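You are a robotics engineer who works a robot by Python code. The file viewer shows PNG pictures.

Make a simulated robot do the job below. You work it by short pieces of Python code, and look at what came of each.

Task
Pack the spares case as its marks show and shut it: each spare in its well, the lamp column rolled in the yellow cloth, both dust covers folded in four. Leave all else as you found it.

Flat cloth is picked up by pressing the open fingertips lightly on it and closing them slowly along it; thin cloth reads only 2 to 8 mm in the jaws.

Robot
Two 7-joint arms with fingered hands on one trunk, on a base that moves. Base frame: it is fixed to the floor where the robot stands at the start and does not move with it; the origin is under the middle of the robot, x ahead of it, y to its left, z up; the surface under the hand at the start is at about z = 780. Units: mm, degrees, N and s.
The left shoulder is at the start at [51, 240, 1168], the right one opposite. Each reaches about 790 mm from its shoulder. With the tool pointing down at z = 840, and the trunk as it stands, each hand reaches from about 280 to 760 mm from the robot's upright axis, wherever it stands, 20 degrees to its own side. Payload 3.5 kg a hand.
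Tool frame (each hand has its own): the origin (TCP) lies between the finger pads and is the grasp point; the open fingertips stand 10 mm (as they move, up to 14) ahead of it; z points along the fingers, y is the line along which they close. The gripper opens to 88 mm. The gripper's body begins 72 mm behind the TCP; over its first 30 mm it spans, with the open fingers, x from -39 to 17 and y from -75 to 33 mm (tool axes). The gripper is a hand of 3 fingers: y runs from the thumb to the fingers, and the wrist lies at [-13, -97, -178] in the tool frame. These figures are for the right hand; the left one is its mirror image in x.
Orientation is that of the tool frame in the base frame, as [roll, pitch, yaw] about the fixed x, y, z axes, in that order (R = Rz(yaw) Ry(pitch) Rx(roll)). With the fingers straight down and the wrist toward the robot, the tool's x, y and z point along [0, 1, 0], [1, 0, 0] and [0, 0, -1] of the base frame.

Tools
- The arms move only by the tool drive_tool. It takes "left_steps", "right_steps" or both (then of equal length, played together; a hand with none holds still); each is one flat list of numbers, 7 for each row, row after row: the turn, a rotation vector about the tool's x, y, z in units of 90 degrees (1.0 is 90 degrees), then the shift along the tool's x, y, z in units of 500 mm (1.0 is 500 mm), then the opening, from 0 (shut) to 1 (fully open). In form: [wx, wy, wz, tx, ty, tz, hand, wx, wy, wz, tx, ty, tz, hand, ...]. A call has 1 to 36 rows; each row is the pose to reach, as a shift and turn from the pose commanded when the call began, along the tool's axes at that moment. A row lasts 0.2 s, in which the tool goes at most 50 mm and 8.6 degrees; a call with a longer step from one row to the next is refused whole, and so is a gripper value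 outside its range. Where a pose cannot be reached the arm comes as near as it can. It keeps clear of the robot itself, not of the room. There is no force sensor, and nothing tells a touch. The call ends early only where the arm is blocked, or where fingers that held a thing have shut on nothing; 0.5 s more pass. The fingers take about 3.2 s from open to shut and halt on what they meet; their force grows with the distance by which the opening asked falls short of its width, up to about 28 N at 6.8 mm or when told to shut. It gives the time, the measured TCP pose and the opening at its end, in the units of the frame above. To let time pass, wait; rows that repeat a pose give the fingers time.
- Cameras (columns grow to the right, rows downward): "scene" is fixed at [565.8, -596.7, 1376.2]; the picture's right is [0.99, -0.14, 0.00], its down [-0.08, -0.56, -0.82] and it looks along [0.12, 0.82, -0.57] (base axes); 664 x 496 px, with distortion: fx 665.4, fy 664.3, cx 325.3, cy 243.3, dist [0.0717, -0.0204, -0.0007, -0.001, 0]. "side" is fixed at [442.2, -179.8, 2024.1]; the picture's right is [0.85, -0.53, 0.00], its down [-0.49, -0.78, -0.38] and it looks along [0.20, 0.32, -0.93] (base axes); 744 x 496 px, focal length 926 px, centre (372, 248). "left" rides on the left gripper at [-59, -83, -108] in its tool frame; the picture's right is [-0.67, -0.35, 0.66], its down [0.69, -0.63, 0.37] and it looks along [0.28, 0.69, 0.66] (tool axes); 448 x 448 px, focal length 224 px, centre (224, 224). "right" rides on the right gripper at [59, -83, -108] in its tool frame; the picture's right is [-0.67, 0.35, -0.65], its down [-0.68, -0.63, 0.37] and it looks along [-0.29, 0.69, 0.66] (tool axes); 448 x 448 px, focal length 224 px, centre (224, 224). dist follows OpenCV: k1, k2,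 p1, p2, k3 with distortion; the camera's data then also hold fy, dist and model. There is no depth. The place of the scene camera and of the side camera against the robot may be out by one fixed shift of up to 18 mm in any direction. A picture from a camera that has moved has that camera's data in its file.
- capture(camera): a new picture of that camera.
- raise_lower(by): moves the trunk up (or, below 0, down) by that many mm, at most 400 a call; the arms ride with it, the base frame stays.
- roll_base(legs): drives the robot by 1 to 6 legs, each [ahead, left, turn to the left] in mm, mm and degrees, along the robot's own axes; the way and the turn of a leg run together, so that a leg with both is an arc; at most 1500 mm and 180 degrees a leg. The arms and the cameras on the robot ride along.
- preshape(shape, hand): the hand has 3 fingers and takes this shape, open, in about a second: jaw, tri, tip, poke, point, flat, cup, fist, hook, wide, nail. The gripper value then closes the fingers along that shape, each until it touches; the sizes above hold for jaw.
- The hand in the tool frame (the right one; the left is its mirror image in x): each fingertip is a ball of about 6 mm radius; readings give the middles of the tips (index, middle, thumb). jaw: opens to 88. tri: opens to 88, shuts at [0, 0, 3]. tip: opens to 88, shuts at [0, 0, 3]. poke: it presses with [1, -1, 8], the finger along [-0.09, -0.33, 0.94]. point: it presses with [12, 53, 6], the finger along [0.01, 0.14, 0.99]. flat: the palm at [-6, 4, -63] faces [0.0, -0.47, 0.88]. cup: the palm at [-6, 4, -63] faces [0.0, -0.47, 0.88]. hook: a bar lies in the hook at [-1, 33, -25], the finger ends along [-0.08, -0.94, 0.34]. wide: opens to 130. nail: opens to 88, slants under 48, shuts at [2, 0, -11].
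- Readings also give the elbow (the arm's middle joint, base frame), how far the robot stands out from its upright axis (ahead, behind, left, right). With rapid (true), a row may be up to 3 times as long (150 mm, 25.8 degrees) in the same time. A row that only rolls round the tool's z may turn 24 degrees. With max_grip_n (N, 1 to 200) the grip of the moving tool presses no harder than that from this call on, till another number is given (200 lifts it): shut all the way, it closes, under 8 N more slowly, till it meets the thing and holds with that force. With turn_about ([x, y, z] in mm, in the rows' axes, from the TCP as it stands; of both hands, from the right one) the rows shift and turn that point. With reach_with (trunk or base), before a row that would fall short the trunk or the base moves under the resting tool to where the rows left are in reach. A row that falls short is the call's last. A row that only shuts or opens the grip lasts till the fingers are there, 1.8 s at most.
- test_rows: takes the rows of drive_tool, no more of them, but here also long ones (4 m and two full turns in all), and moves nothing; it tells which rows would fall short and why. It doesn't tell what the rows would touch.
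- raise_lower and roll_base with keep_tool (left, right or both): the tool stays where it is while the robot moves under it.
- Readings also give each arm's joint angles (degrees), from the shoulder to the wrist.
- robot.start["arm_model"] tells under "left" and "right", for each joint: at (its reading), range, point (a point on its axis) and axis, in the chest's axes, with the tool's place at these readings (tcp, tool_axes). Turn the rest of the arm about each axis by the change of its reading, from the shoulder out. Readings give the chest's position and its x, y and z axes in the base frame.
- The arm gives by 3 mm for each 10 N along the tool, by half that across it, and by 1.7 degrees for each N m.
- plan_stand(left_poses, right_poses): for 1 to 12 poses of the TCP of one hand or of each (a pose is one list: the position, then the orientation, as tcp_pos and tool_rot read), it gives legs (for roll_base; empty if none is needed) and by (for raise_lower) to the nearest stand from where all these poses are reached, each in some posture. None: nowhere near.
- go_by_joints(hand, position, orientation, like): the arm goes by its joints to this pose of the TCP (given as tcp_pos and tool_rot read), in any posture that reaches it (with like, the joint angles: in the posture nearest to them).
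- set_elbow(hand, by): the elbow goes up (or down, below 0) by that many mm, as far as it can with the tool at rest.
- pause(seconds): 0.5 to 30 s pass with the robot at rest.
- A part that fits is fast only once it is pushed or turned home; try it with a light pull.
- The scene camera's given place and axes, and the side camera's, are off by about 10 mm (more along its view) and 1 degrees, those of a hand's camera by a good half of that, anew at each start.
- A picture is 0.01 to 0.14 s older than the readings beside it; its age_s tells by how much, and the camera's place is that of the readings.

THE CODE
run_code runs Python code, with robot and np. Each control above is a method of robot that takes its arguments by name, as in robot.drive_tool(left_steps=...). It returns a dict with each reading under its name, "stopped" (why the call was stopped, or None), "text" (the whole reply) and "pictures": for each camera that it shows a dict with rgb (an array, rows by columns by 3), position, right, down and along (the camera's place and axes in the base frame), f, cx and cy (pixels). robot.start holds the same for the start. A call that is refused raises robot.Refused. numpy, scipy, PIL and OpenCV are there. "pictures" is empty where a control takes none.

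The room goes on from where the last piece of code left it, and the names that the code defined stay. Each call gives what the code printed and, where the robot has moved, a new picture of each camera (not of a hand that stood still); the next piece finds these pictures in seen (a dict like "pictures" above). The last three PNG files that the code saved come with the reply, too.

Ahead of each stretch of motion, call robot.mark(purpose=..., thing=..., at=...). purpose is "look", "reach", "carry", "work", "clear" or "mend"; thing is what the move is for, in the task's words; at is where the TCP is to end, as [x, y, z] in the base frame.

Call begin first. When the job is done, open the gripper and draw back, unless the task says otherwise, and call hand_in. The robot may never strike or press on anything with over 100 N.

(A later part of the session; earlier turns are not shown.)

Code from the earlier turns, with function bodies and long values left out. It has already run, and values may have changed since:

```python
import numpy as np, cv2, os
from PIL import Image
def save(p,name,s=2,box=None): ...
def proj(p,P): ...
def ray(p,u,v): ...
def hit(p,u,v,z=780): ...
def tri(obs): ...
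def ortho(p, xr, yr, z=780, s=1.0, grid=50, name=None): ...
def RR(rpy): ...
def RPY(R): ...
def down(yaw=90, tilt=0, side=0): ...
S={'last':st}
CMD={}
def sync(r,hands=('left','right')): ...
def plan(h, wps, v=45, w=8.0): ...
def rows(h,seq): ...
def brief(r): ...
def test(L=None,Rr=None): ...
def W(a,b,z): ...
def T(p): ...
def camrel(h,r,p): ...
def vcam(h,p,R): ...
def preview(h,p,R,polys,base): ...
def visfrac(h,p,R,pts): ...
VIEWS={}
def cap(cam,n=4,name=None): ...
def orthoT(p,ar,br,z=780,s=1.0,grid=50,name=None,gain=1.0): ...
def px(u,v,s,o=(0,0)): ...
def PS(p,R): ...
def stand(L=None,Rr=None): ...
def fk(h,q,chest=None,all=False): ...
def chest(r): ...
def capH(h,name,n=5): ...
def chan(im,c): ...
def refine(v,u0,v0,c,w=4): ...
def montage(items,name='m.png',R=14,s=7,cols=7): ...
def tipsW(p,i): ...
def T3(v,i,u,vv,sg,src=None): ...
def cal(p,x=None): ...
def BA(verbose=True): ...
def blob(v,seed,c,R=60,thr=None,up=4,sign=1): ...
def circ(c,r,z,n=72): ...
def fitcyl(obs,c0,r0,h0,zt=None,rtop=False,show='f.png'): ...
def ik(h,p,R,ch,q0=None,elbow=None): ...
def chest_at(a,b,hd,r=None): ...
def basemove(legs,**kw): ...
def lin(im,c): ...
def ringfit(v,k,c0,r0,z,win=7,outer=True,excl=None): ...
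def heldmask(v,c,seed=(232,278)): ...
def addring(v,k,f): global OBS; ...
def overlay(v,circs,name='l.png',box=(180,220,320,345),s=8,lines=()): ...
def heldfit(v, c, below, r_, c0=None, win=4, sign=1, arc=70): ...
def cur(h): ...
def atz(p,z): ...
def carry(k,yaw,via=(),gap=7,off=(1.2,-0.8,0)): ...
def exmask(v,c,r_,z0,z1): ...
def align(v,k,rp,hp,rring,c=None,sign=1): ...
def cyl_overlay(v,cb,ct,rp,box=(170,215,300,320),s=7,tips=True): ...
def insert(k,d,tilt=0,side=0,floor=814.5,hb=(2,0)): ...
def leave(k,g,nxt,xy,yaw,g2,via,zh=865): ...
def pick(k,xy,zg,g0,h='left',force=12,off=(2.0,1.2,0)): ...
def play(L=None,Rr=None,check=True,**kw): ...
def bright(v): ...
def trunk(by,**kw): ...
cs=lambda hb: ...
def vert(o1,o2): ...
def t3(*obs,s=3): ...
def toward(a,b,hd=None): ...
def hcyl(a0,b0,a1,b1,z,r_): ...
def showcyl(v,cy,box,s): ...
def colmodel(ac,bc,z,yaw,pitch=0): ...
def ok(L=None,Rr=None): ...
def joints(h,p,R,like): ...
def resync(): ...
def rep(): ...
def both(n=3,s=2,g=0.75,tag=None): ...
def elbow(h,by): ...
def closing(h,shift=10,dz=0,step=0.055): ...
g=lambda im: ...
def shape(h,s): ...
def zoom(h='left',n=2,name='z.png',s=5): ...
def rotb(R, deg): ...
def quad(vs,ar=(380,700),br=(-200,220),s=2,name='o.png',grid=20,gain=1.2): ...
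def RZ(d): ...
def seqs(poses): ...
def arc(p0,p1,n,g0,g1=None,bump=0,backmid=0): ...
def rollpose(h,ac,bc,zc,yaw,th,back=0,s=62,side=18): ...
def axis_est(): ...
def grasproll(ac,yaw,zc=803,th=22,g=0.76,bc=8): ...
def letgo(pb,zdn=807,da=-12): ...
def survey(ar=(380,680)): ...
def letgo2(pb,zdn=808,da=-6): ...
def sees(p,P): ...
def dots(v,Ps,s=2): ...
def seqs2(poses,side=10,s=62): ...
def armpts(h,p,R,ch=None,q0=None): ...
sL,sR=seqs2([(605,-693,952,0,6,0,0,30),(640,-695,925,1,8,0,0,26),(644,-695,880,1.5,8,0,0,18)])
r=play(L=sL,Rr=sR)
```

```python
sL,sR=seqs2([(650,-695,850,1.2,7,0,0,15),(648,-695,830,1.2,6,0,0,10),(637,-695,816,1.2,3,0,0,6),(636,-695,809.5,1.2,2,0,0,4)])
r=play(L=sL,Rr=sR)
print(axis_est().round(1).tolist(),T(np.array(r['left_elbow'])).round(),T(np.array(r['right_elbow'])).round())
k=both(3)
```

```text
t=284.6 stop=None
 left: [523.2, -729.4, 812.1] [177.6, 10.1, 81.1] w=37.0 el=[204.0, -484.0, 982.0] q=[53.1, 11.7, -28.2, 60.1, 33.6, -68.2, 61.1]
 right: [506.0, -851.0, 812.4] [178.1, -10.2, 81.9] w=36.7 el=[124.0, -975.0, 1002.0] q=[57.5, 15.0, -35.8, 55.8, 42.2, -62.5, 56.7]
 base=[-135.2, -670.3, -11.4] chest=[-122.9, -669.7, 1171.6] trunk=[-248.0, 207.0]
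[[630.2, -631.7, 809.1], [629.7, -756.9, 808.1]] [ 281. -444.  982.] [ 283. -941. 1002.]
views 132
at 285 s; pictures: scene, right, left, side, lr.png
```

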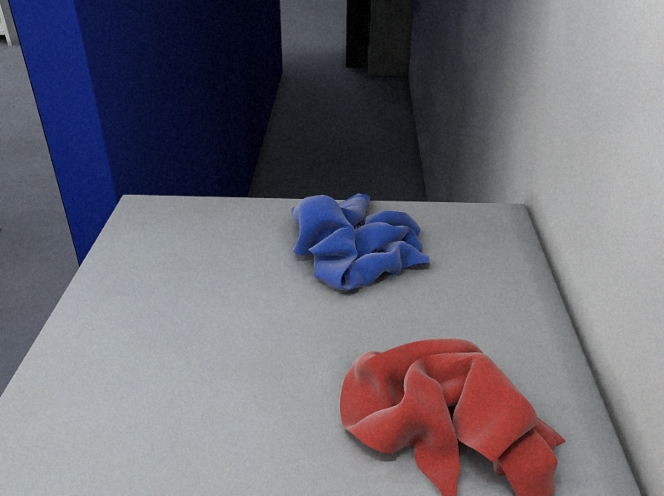

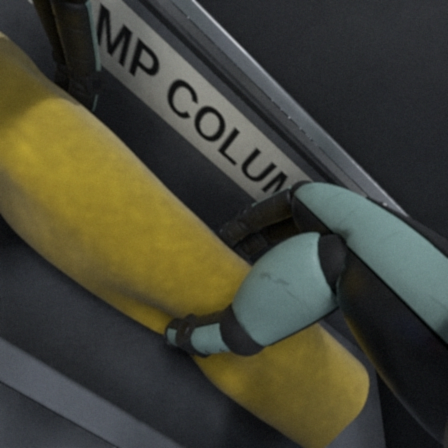

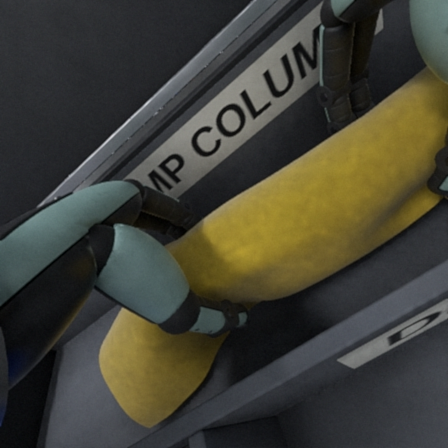

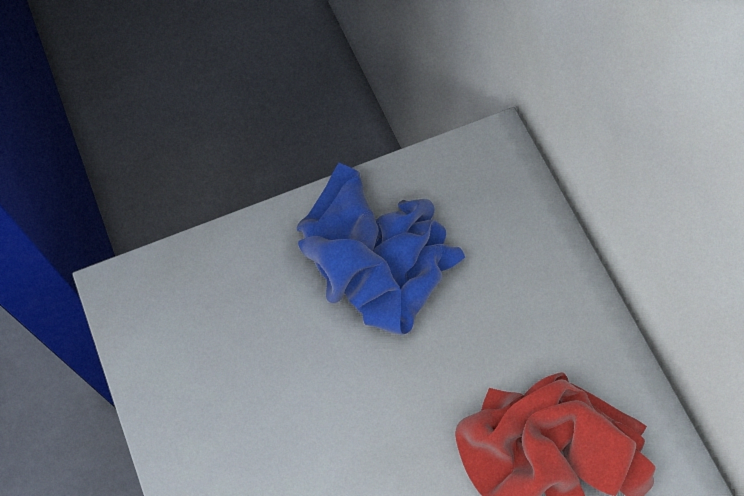

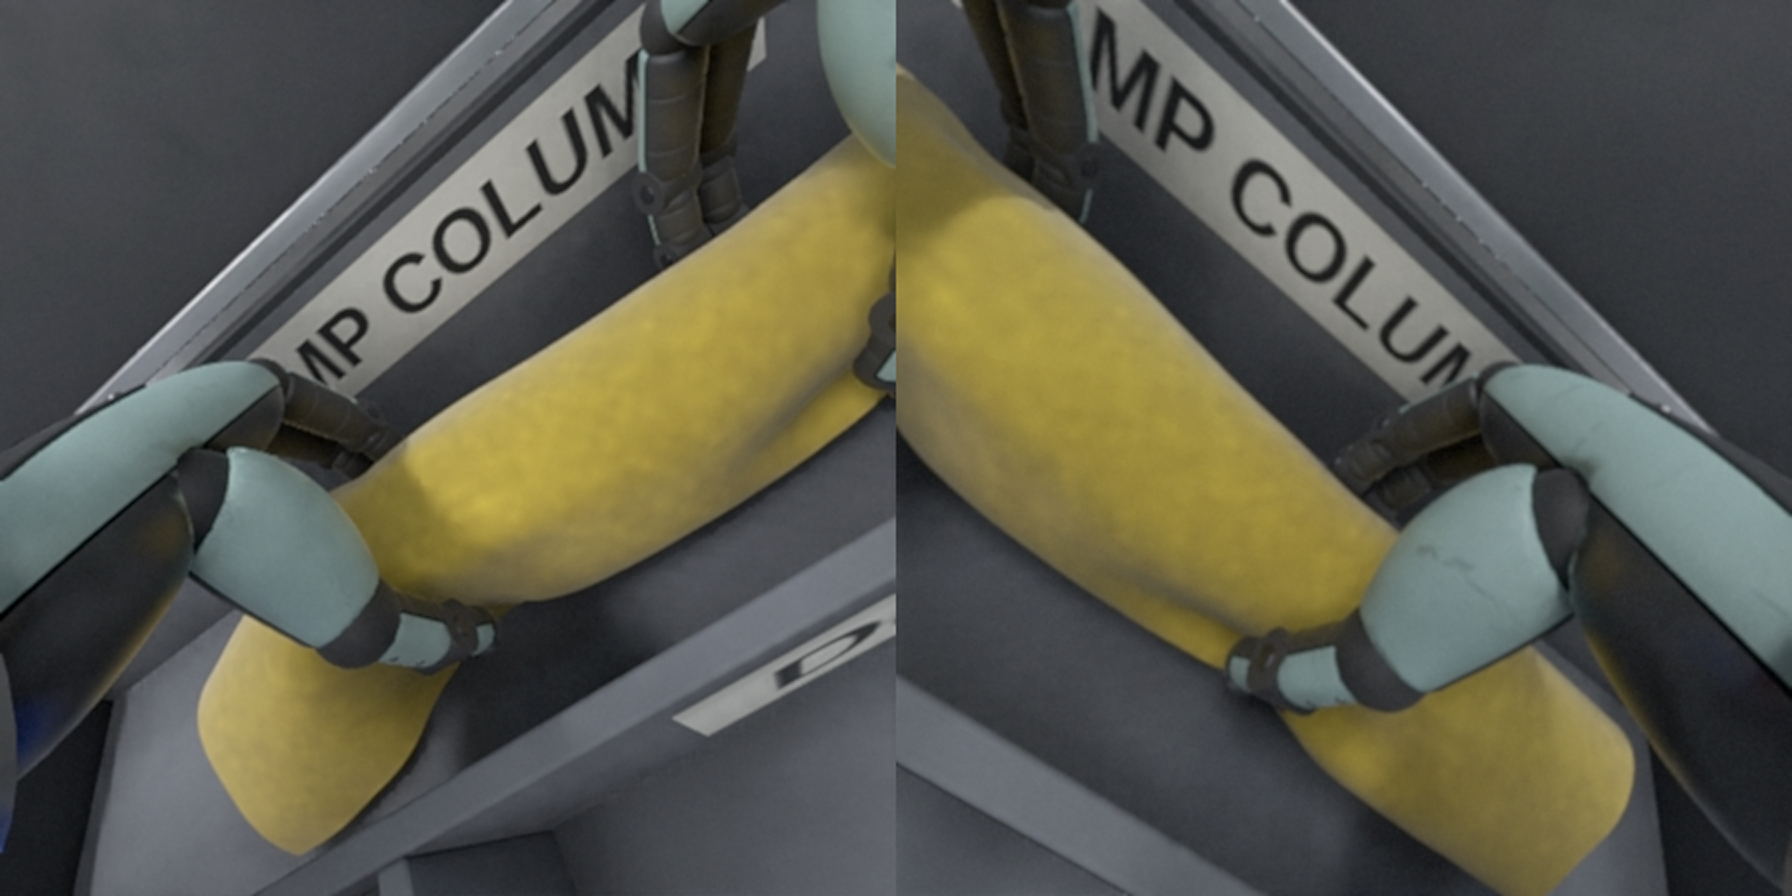

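```python
robot.mark(purpose='clear',thing='lamp column in yellow cloth',at=W(520,-630,990).round().tolist())
sL,sR=seqs2([(635,-695,807.5,1.2,2,0,0,4)]);play(L=sL,Rr=sR,quiet=True)
sL,sR=seqs2([(633,-695,807.5,1.2,2,0,0.7,4)]);r=play(L=sL,Rr=sR,quiet=True);print(r['left_grip_width'],r['right_grip_width'])
sL,sR=seqs2([(633,-695,822,1.2,2,0,0.72,8),(634,-695,850,1.2,2,0,0.72,14),(630,-695,900,1.2,2,0,0.72,28),(570,-695,975,0,0,0,0.72,40)])
r=play(L=sL,Rr=sR)
k=both(3)
quad(((f'l{k}',812),(f'r{k}',812),(f'l{k}',850),(f'r{k}',850)),ar=(450,750),br=(-1000,-400),s=1.5,gain=1.6)
```

```text
58.0 60.5
t=289.3 stop=None
 left: [459.3, -717.9, 977.5] [179.6, 9.9, 80.3] w=62.7 el=[212.1, -476.0, 992.0] q=[54.3, 13.1, -17.9, 92.7, 54.7, -115.5, 78.5]
 right: [439.1, -840.4, 977.4] [179.6, -10.0, 80.8] w=64.1 el=[123.0, -1013.0, 1020.0] q=[58.5, 22.2, -27.8, 91.4, 62.2, -107.4, 81.0]
 base=[-135.2, -670.3, -11.4] chest=[-124.2, -669.8, 1172.1] trunk=[-248.0, 207.0]
views 133
at 289 s; pictures: scene, right, left, side, lr.png, o.png
```

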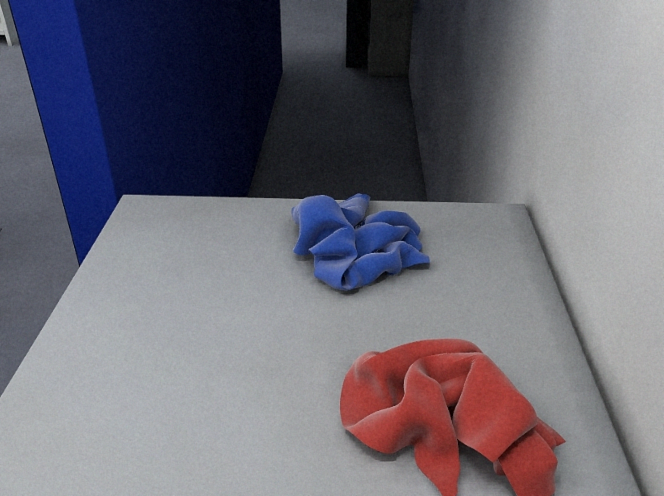

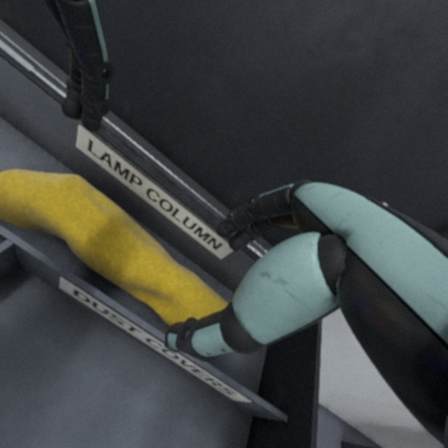

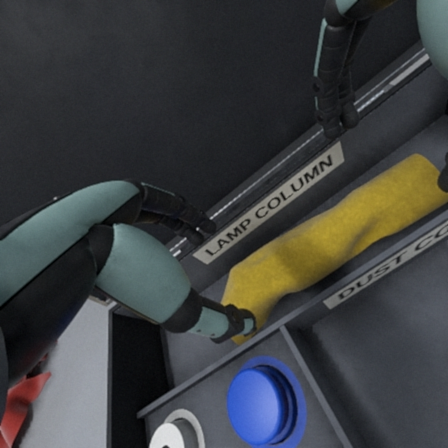

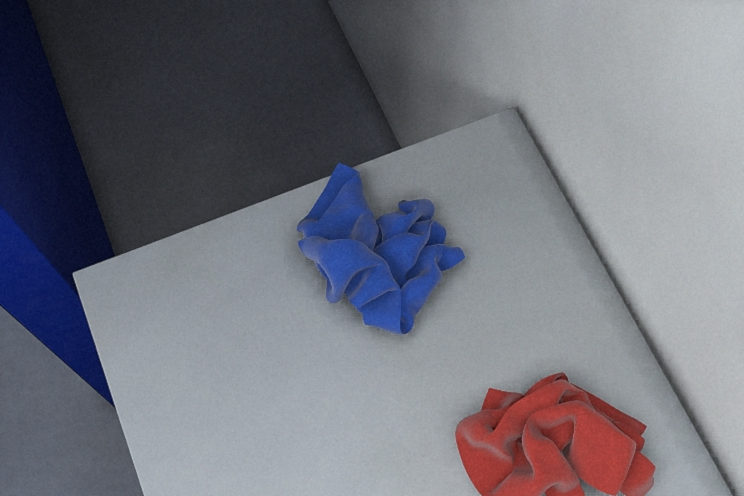

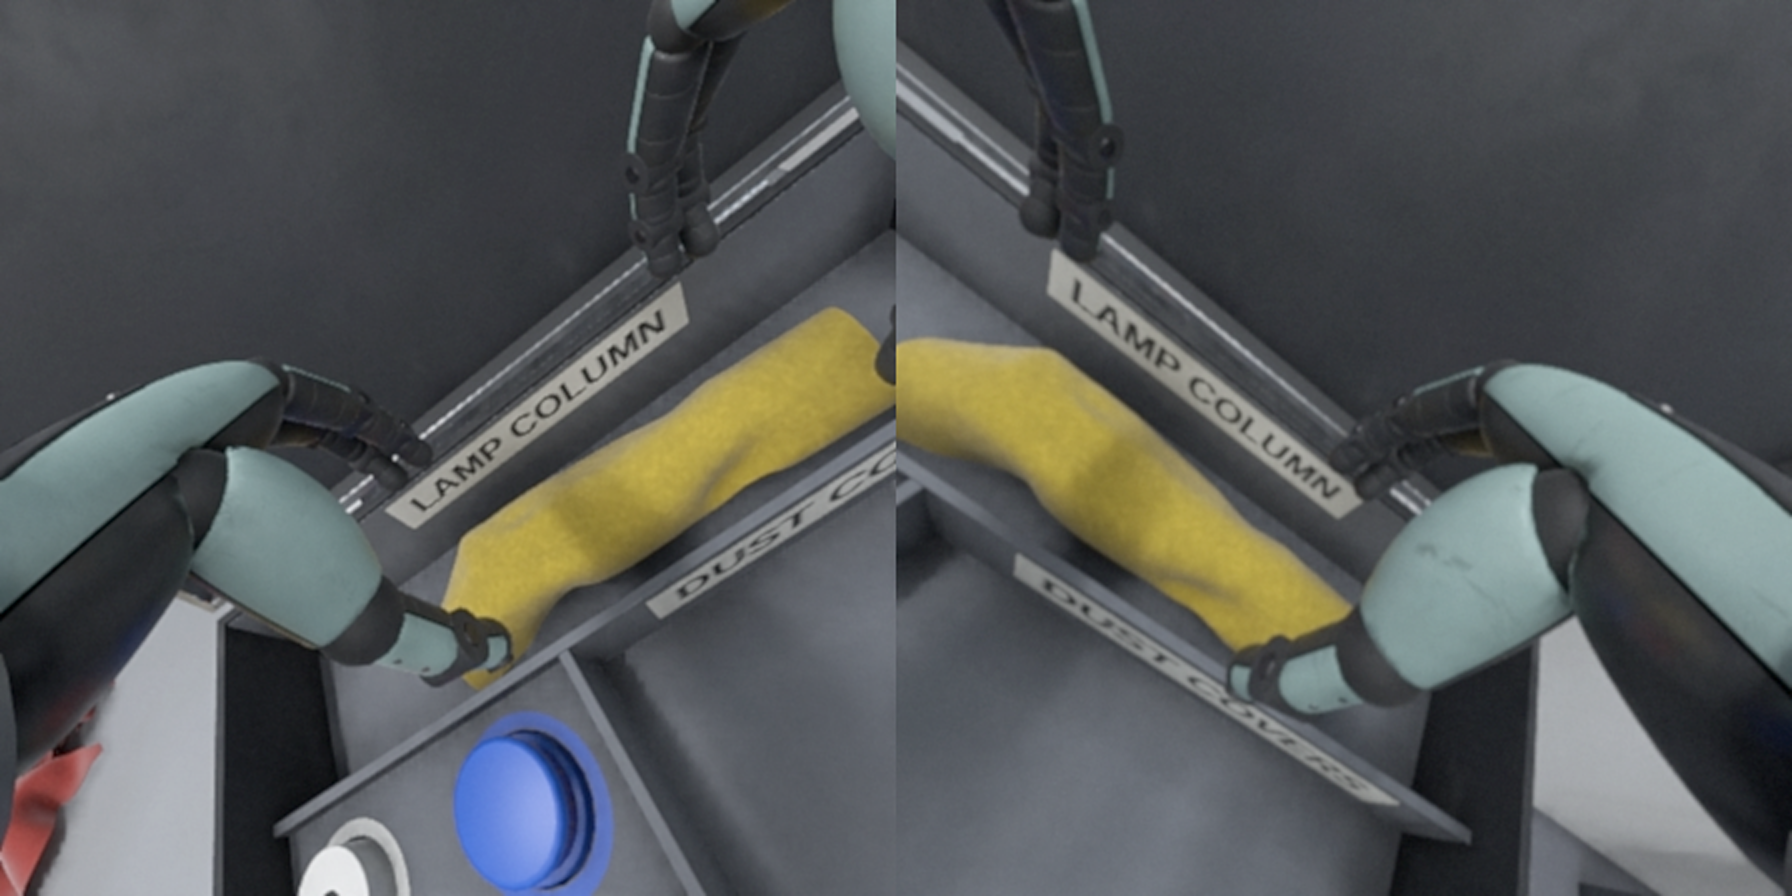

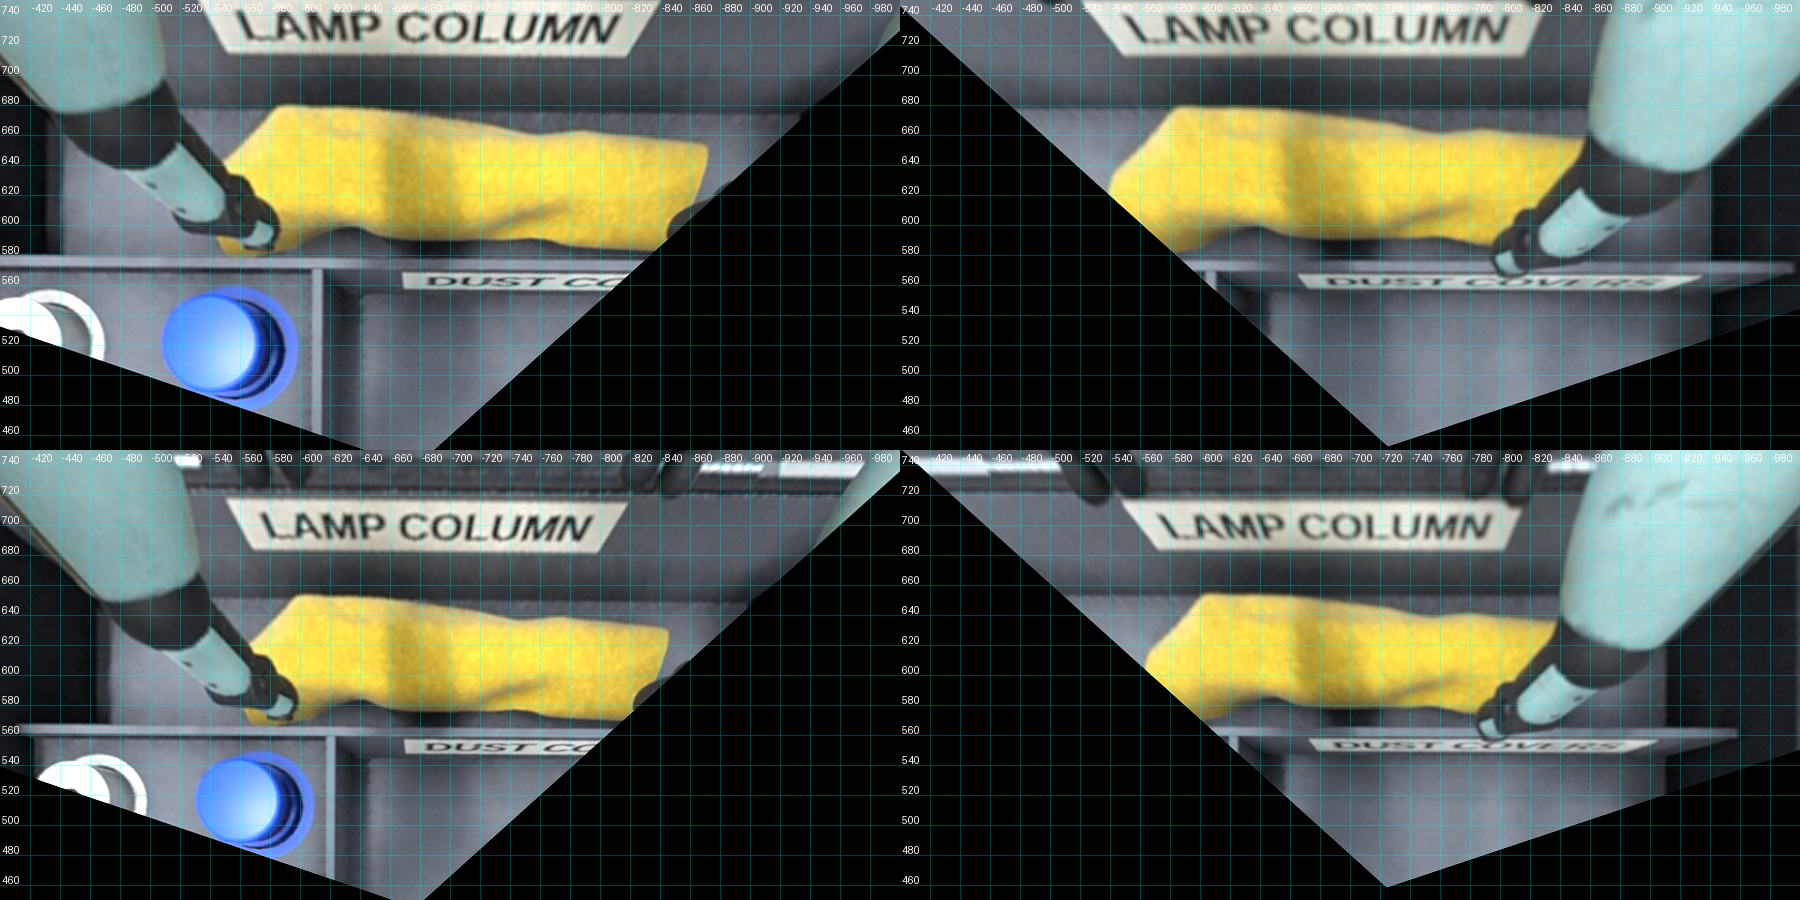

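```python
cap('scene',8,'scR');cap('side',8,'siR')
def crop(v,box,s,gam=0.7):
    p=VIEWS[v] if isinstance(v,str) else v
    im=p['rgb'][box[1]:box[3],box[0]:box[2]]
    im=cv2.resize(im,None,fx=s,fy=s,interpolation=cv2.INTER_LANCZOS4)
    return (255*(im/255.)**gam).astype(np.uint8)
def ticks(im,box,s,step=20):
    im=im.copy()
    for u in range((box[0]//step+1)*step,box[2],step):
        x=int((u-box[0]+.5)*s);cv2.line(im,(x,0),(x,8),(0,255,0),1);cv2.putText(im,str(u),(x-12,20),0,0.4,(0,255,0),1)
    for v in range((box[1]//step+1)*step,box[3],step):
        y=int((v-box[1]+.5)*s);cv2.line(im,(0,y),(8,y),(0,255,0),1);cv2.putText(im,str(v),(10,y+4),0,0.4,(0,255,0),1)
    return im
def Z(v,box,s,name,gam=0.7,step=20): Image.fromarray(ticks(crop(v,box,s,gam),box,s,step)).save(name)
Z('scR',(325,325,585,496),6,'a.png');Z('siR',(440,360,680,496),6,'b.png')
```

```text
at 289 s; pictures: a.png, b.png
```

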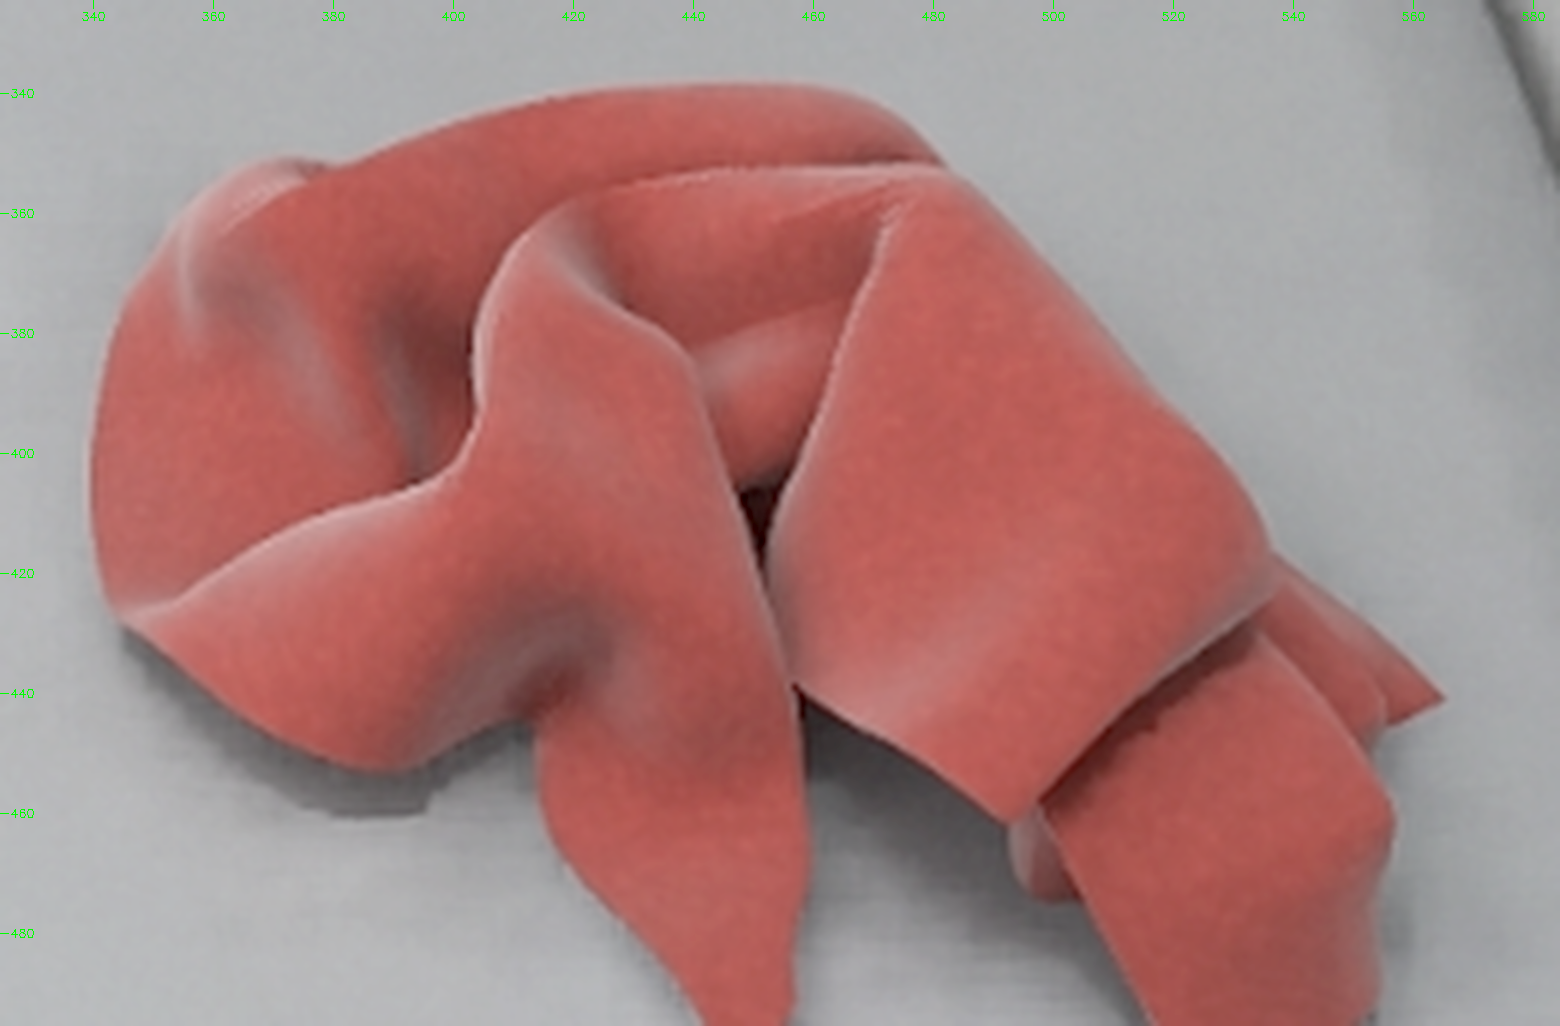

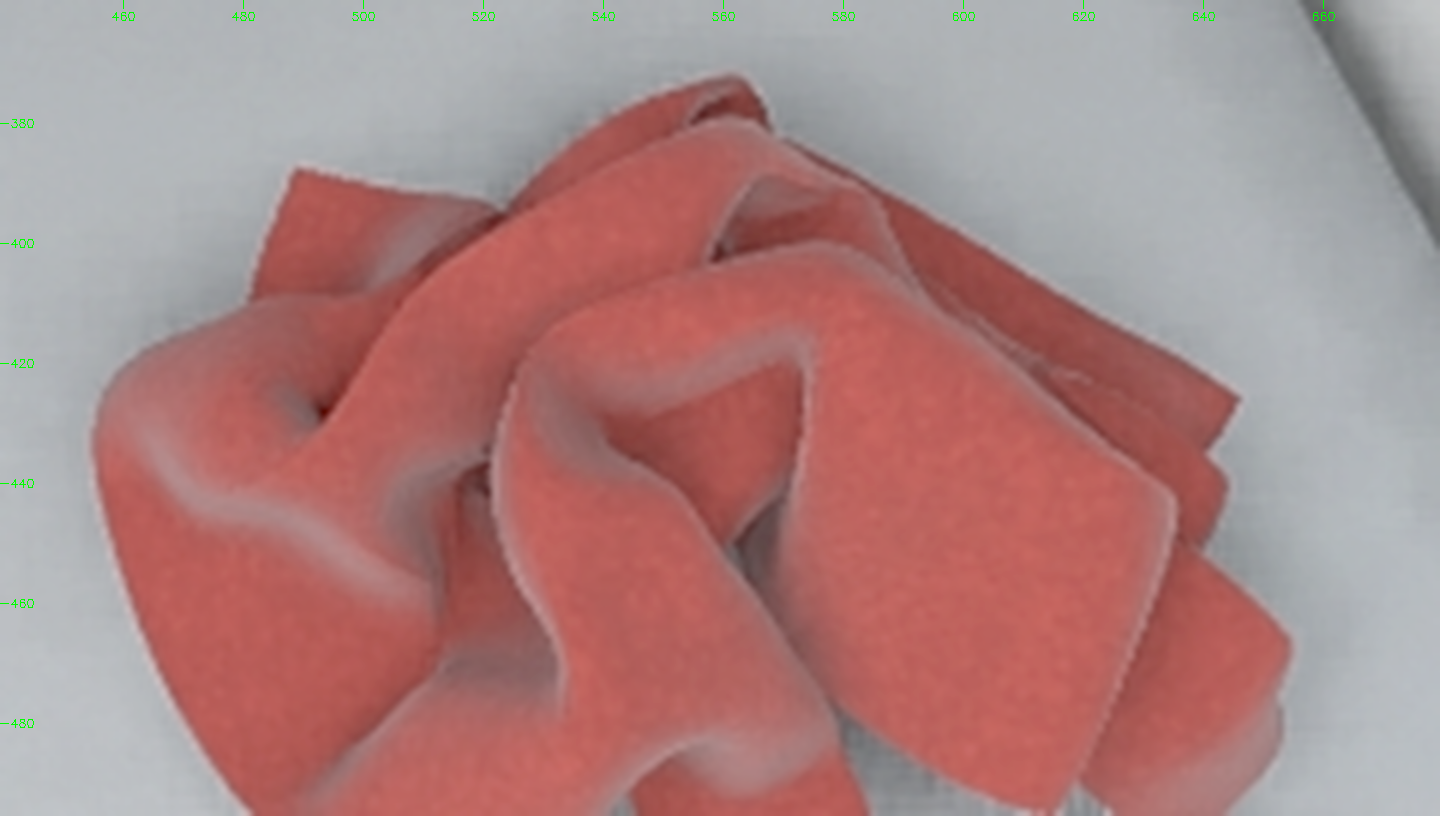

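```python
ims=[]
for v in ('l124','r124','l128','r128','l121','r121'):
    p=cal(v);u=proj(p,W(770,10,810));box=(int(u[0])-80,int(u[1])-80,int(u[0])+80,int(u[1])+80)
    ims.append(ticks(crop(v,box,4),box,4))
Image.fromarray(np.vstack([np.hstack(ims[0::2]),np.hstack(ims[1::2])])).save('o.png')
print([k for k,v in VIEWS.items() if sees(v,W(770,10,810))])
```

```text
['r0', 'sc0', 'si0', 'l1', 'sc1', 'si1', 'l2', 'l3', 'sc3', 'si3', 'l4', 'l5', 'l7', 'l8', 'l11', 'l12', 'l13', 'l14', 'l15', 'l16', 'l17', 'l18', 'l19', 'l20', 'l20B', 'l29', 'l30', 'l30B', 'sc4', 'si4', 'sc5', 'si5', 'l33', 'sc6', 'si6', 'l34', 'r6', 'l35', 'l101', 'r101', 'l102', 'r102', 'l103', 'r103', 'l104', 'l105', 'l106', 'r106', 'l107', 'r107', 'sc7', 'si7', 'l108', 'r108', 'si8', 'sc8', 'l109', 'r109', 'l110', 'r110', 'l111', 'r111', 'l113', 'r113', 'si9', 'sc9', 'l115', 'r115', 'l117', 'r117', 'l119', 'r119', 'l120', 'r120', 'l121', 'r121', 'l123', 'r123', 'l124', 'r124', 'l125', 'r125', 'l127', 'r127', 'l128', 'r128', 'l129', 'r129', 'l130', 'l133', 'scR', 'siR']
at 289 s; pictures: o.png
```

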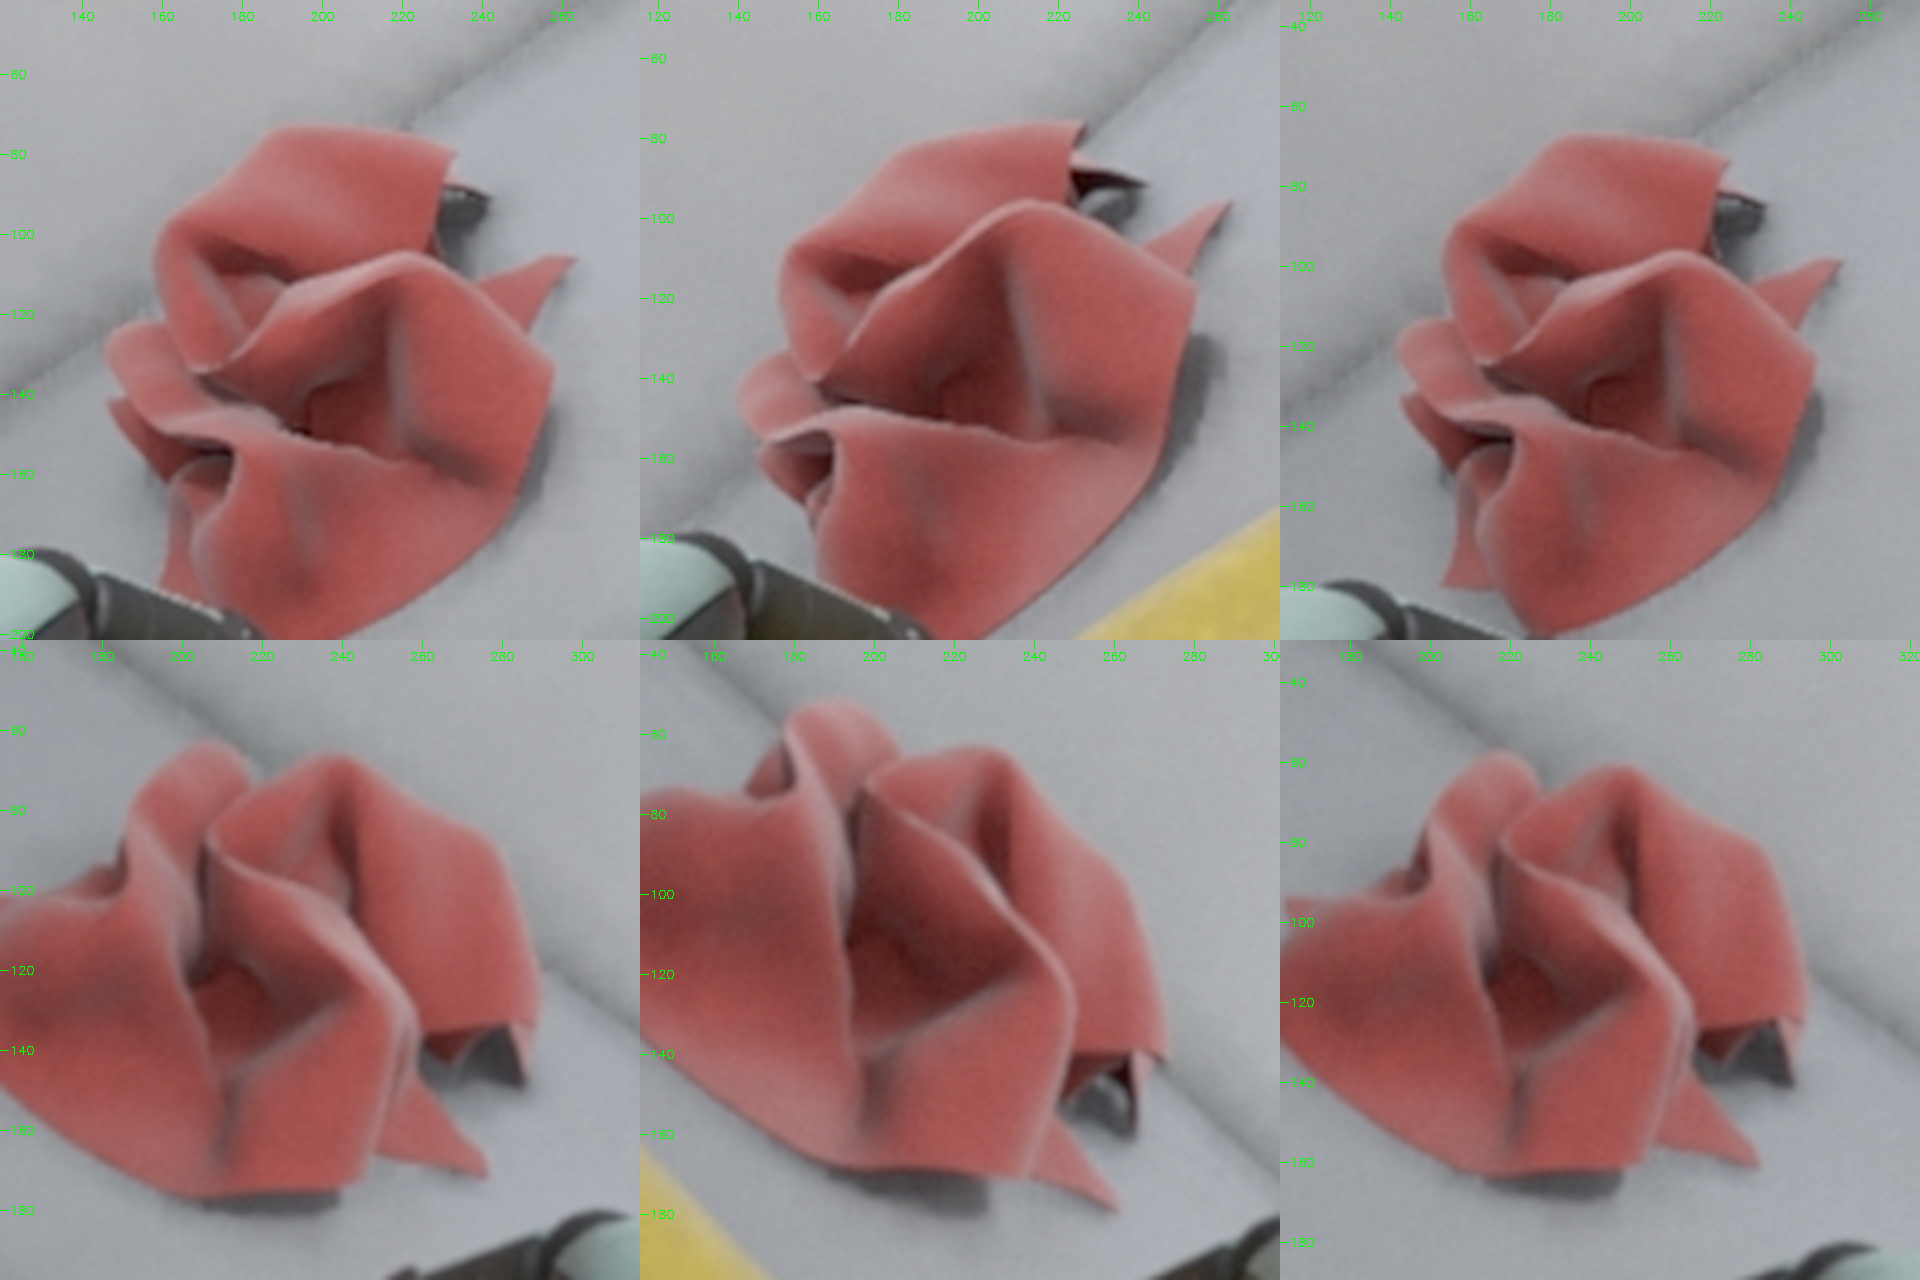

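```python
out=[]
for k,v in VIEWS.items():
    if k[0] in 'lr' and sees(v,W(790,-40,810)): out.append((round(np.linalg.norm(np.array(v['position'])-W(790,-40,810))),k,T(np.array(v['position'])).round().tolist()))
for o in sorted(out)[:60]: print(o)
```

```text
(248, 'l24', [707.0, -243.0, 925.0])
(279, 'l23', [704.0, -240.0, 985.0])
(299, 'l20', [601.0, -239.0, 928.0])
(299, 'l20B', [601.0, -239.0, 928.0])
(322, 'l19', [601.0, -237.0, 980.0])
(338, 'l1', [556.0, 138.0, 976.0])
(363, 'r128', [440.0, -9.0, 903.0])
(366, 'l128', [445.0, 35.0, 907.0])
(370, 'r127', [462.0, -32.0, 982.0])
(374, 'l127', [471.0, 46.0, 985.0])
(380, 'l34', [447.0, 25.0, 962.0])
(380, 'r125', [420.0, -36.0, 896.0])
(382, 'l33', [447.0, 29.0, 963.0])
(389, 'r123', [442.0, -32.0, 983.0])
(389, 'r124', [442.0, -32.0, 983.0])
(392, 'l125', [417.0, 41.0, 898.0])
(400, 'l12', [558.0, -345.0, 924.0])
(400, 'l123', [441.0, 46.0, 984.0])
(400, 'l124', [441.0, 46.0, 984.0])
(410, 'l107', [477.0, 166.0, 978.0])
(415, 'l11', [559.0, -344.0, 973.0])
(419, 'l129', [472.0, 8.0, 1078.0])
(419, 'l8', [489.0, -307.0, 926.0])
(419, 'r108', [434.0, -154.0, 1000.0])
(419, 'r119', [409.0, -31.0, 984.0])
(419, 'r120', [409.0, -31.0, 984.0])
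(419, 'r121', [409.0, -31.0, 984.0])
(422, 'r129', [461.0, -35.0, 1074.0])
(427, 'l119', [410.0, 46.0, 985.0])
(427, 'l120', [410.0, 46.0, 985.0])
(427, 'l121', [410.0, 46.0, 985.0])
(428, 'r115', [384.0, -41.0, 946.0])
(430, 'r117', [384.0, -42.0, 950.0])
(431, 'l7', [491.0, -303.0, 975.0])
(432, 'r113', [380.0, -37.0, 946.0])
(438, 'l115', [385.0, 55.0, 946.0])
(440, 'l113', [383.0, 58.0, 946.0])
(442, 'l108', [453.0, 176.0, 998.0])
(442, 'l117', [382.0, 56.0, 950.0])
(451, 'l111', [358.0, 65.0, 887.0])
(452, 'r111', [345.0, -11.0, 886.0])
(455, 'r110', [344.0, -15.0, 898.0])
(457, 'l110', [355.0, 63.0, 904.0])
(466, 'l109', [341.0, 66.0, 878.0])
(466, 'r109', [330.0, -11.0, 876.0])
(473, 'r0', [369.0, -32.0, 1026.0])
(484, 'l35', [312.0, -49.0, 883.0])
(486, 'l3', [407.0, 55.0, 1094.0])
(499, 'r106', [333.0, -141.0, 981.0])
(530, 'l106', [332.0, 167.0, 977.0])
(583, 'r103', [222.0, -142.0, 897.0])
(584, 'r102', [222.0, -142.0, 897.0])
(591, 'r101', [216.0, -150.0, 897.0])
(604, 'l18', [419.0, -492.0, 964.0])
(606, 'l102', [227.0, 166.0, 898.0])
(606, 'l105', [227.0, 165.0, 897.0])
(612, 'l17', [420.0, -491.0, 996.0])
(613, 'l104', [221.0, 172.0, 897.0])
(614, 'l103', [224.0, 172.0, 914.0])
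(615, 'l101', [220.0, 175.0, 897.0])
at 289 s; pictures: none, as the robot has not moved
```

```python
ims=[]
for v in ('l23','l19','l1','l34','l11','l107'):
    p=cal(v);u=proj(p,W(785,0,810));hw=105;u=np.clip(u,hw,448-hw);box=(int(u[0])-hw,int(u[1])-hw,int(u[0])+hw,int(u[1])+hw)
    ims.append(ticks(crop(v,box,3),box,3))
Image.fromarray(np.vstack([np.hstack(ims[:3]),np.hstack(ims[3:])])).save('o.png')
```

```text
at 289 s; pictures: o.png
```

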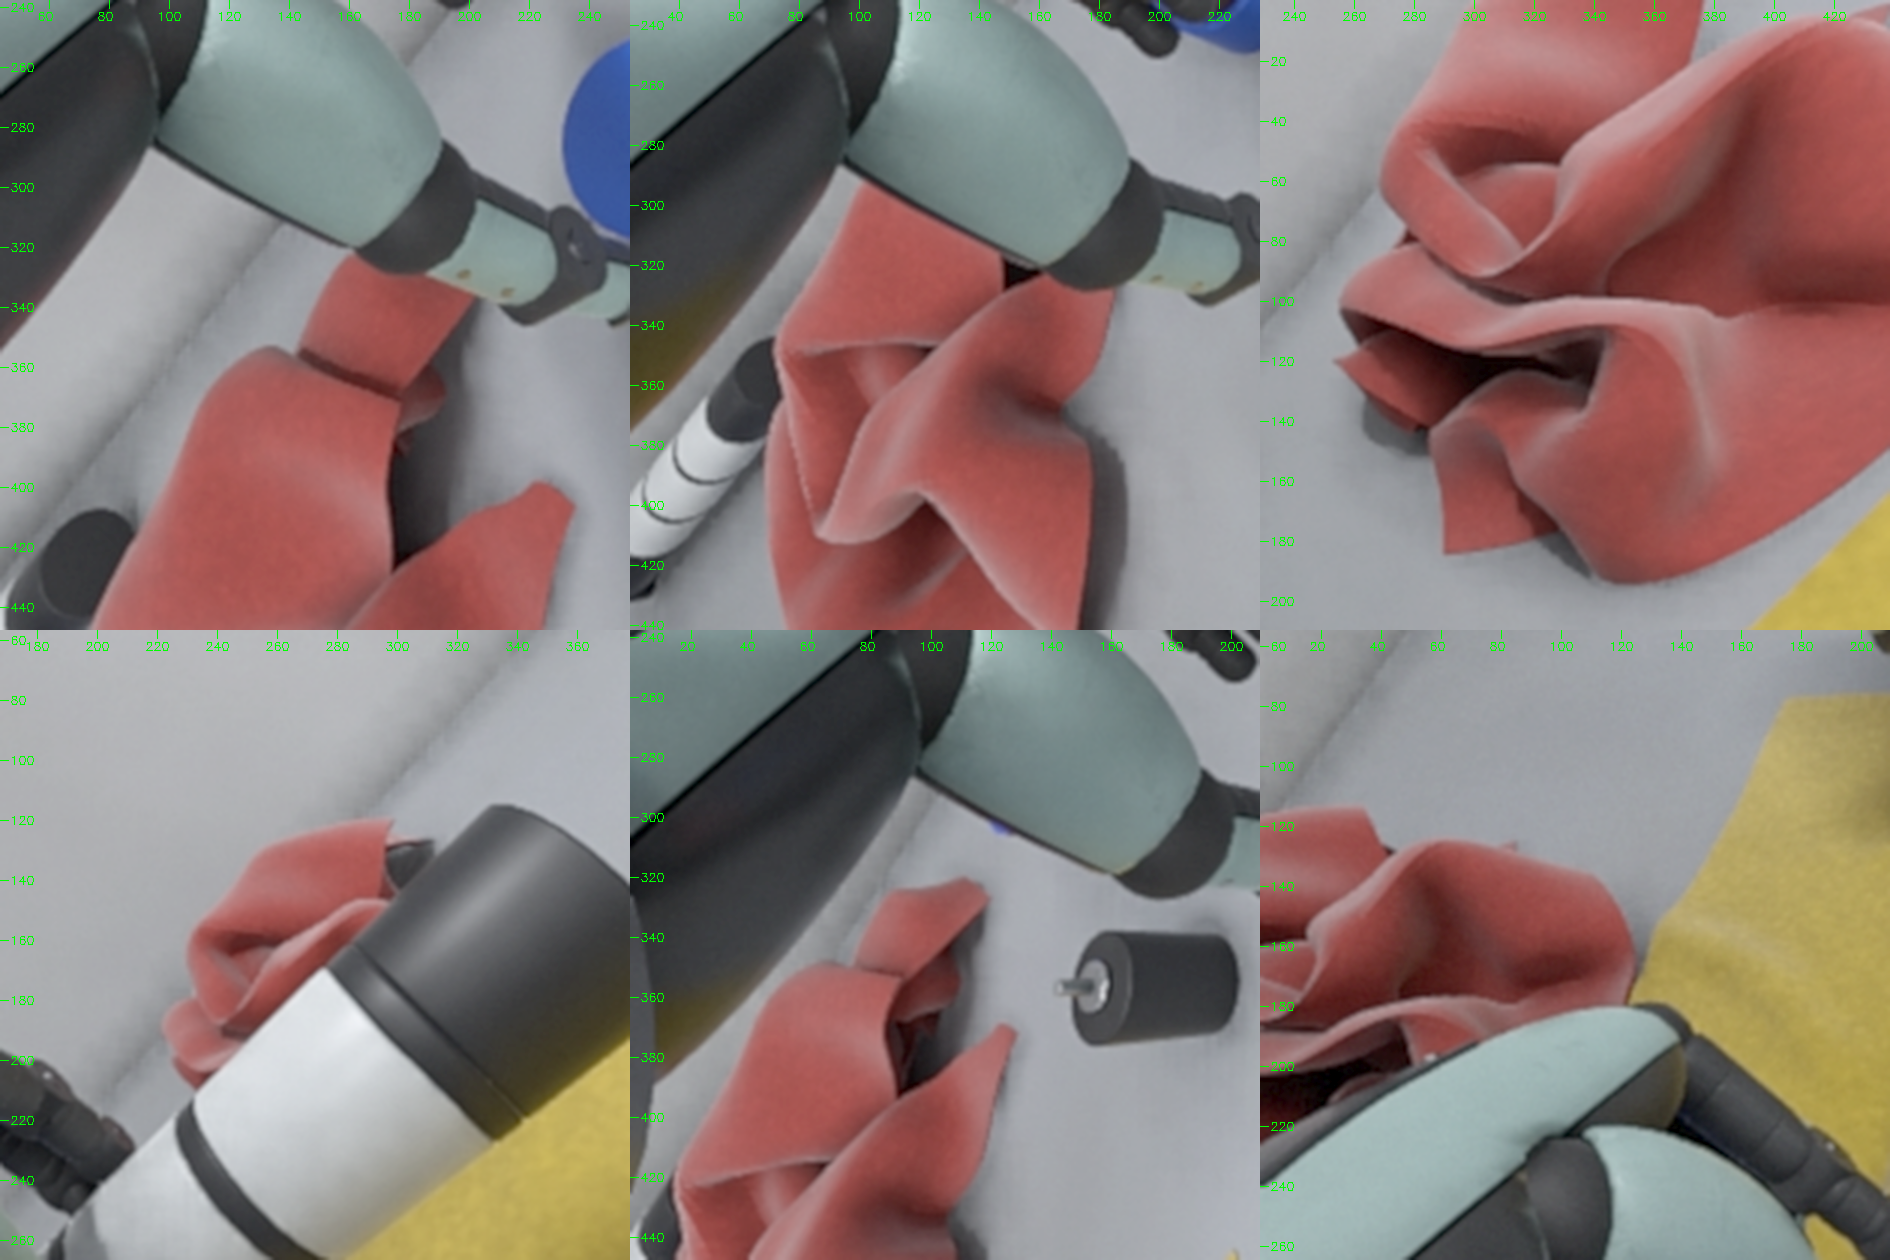

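```python
ims=[orthoT(cal(v),(670,810),(40,180),z=780,s=4,grid=20,gain=1.3) for v in('siR','l1','l107')]
ims2=[orthoT(cal(v),(690,830),(-120,20),z=781,s=4,grid=20,gain=1.3) for v in('scR','l23','l11')]
Image.fromarray(np.vstack([np.hstack(ims),np.hstack(ims2)])).save('o.png')
Z('scR',(280,180,440,305),8,'a.png',0.6);Z('siR',(285,150,475,345),7,'b.png',0.6)
```

```text
at 289 s; pictures: o.png, a.png, b.png
```

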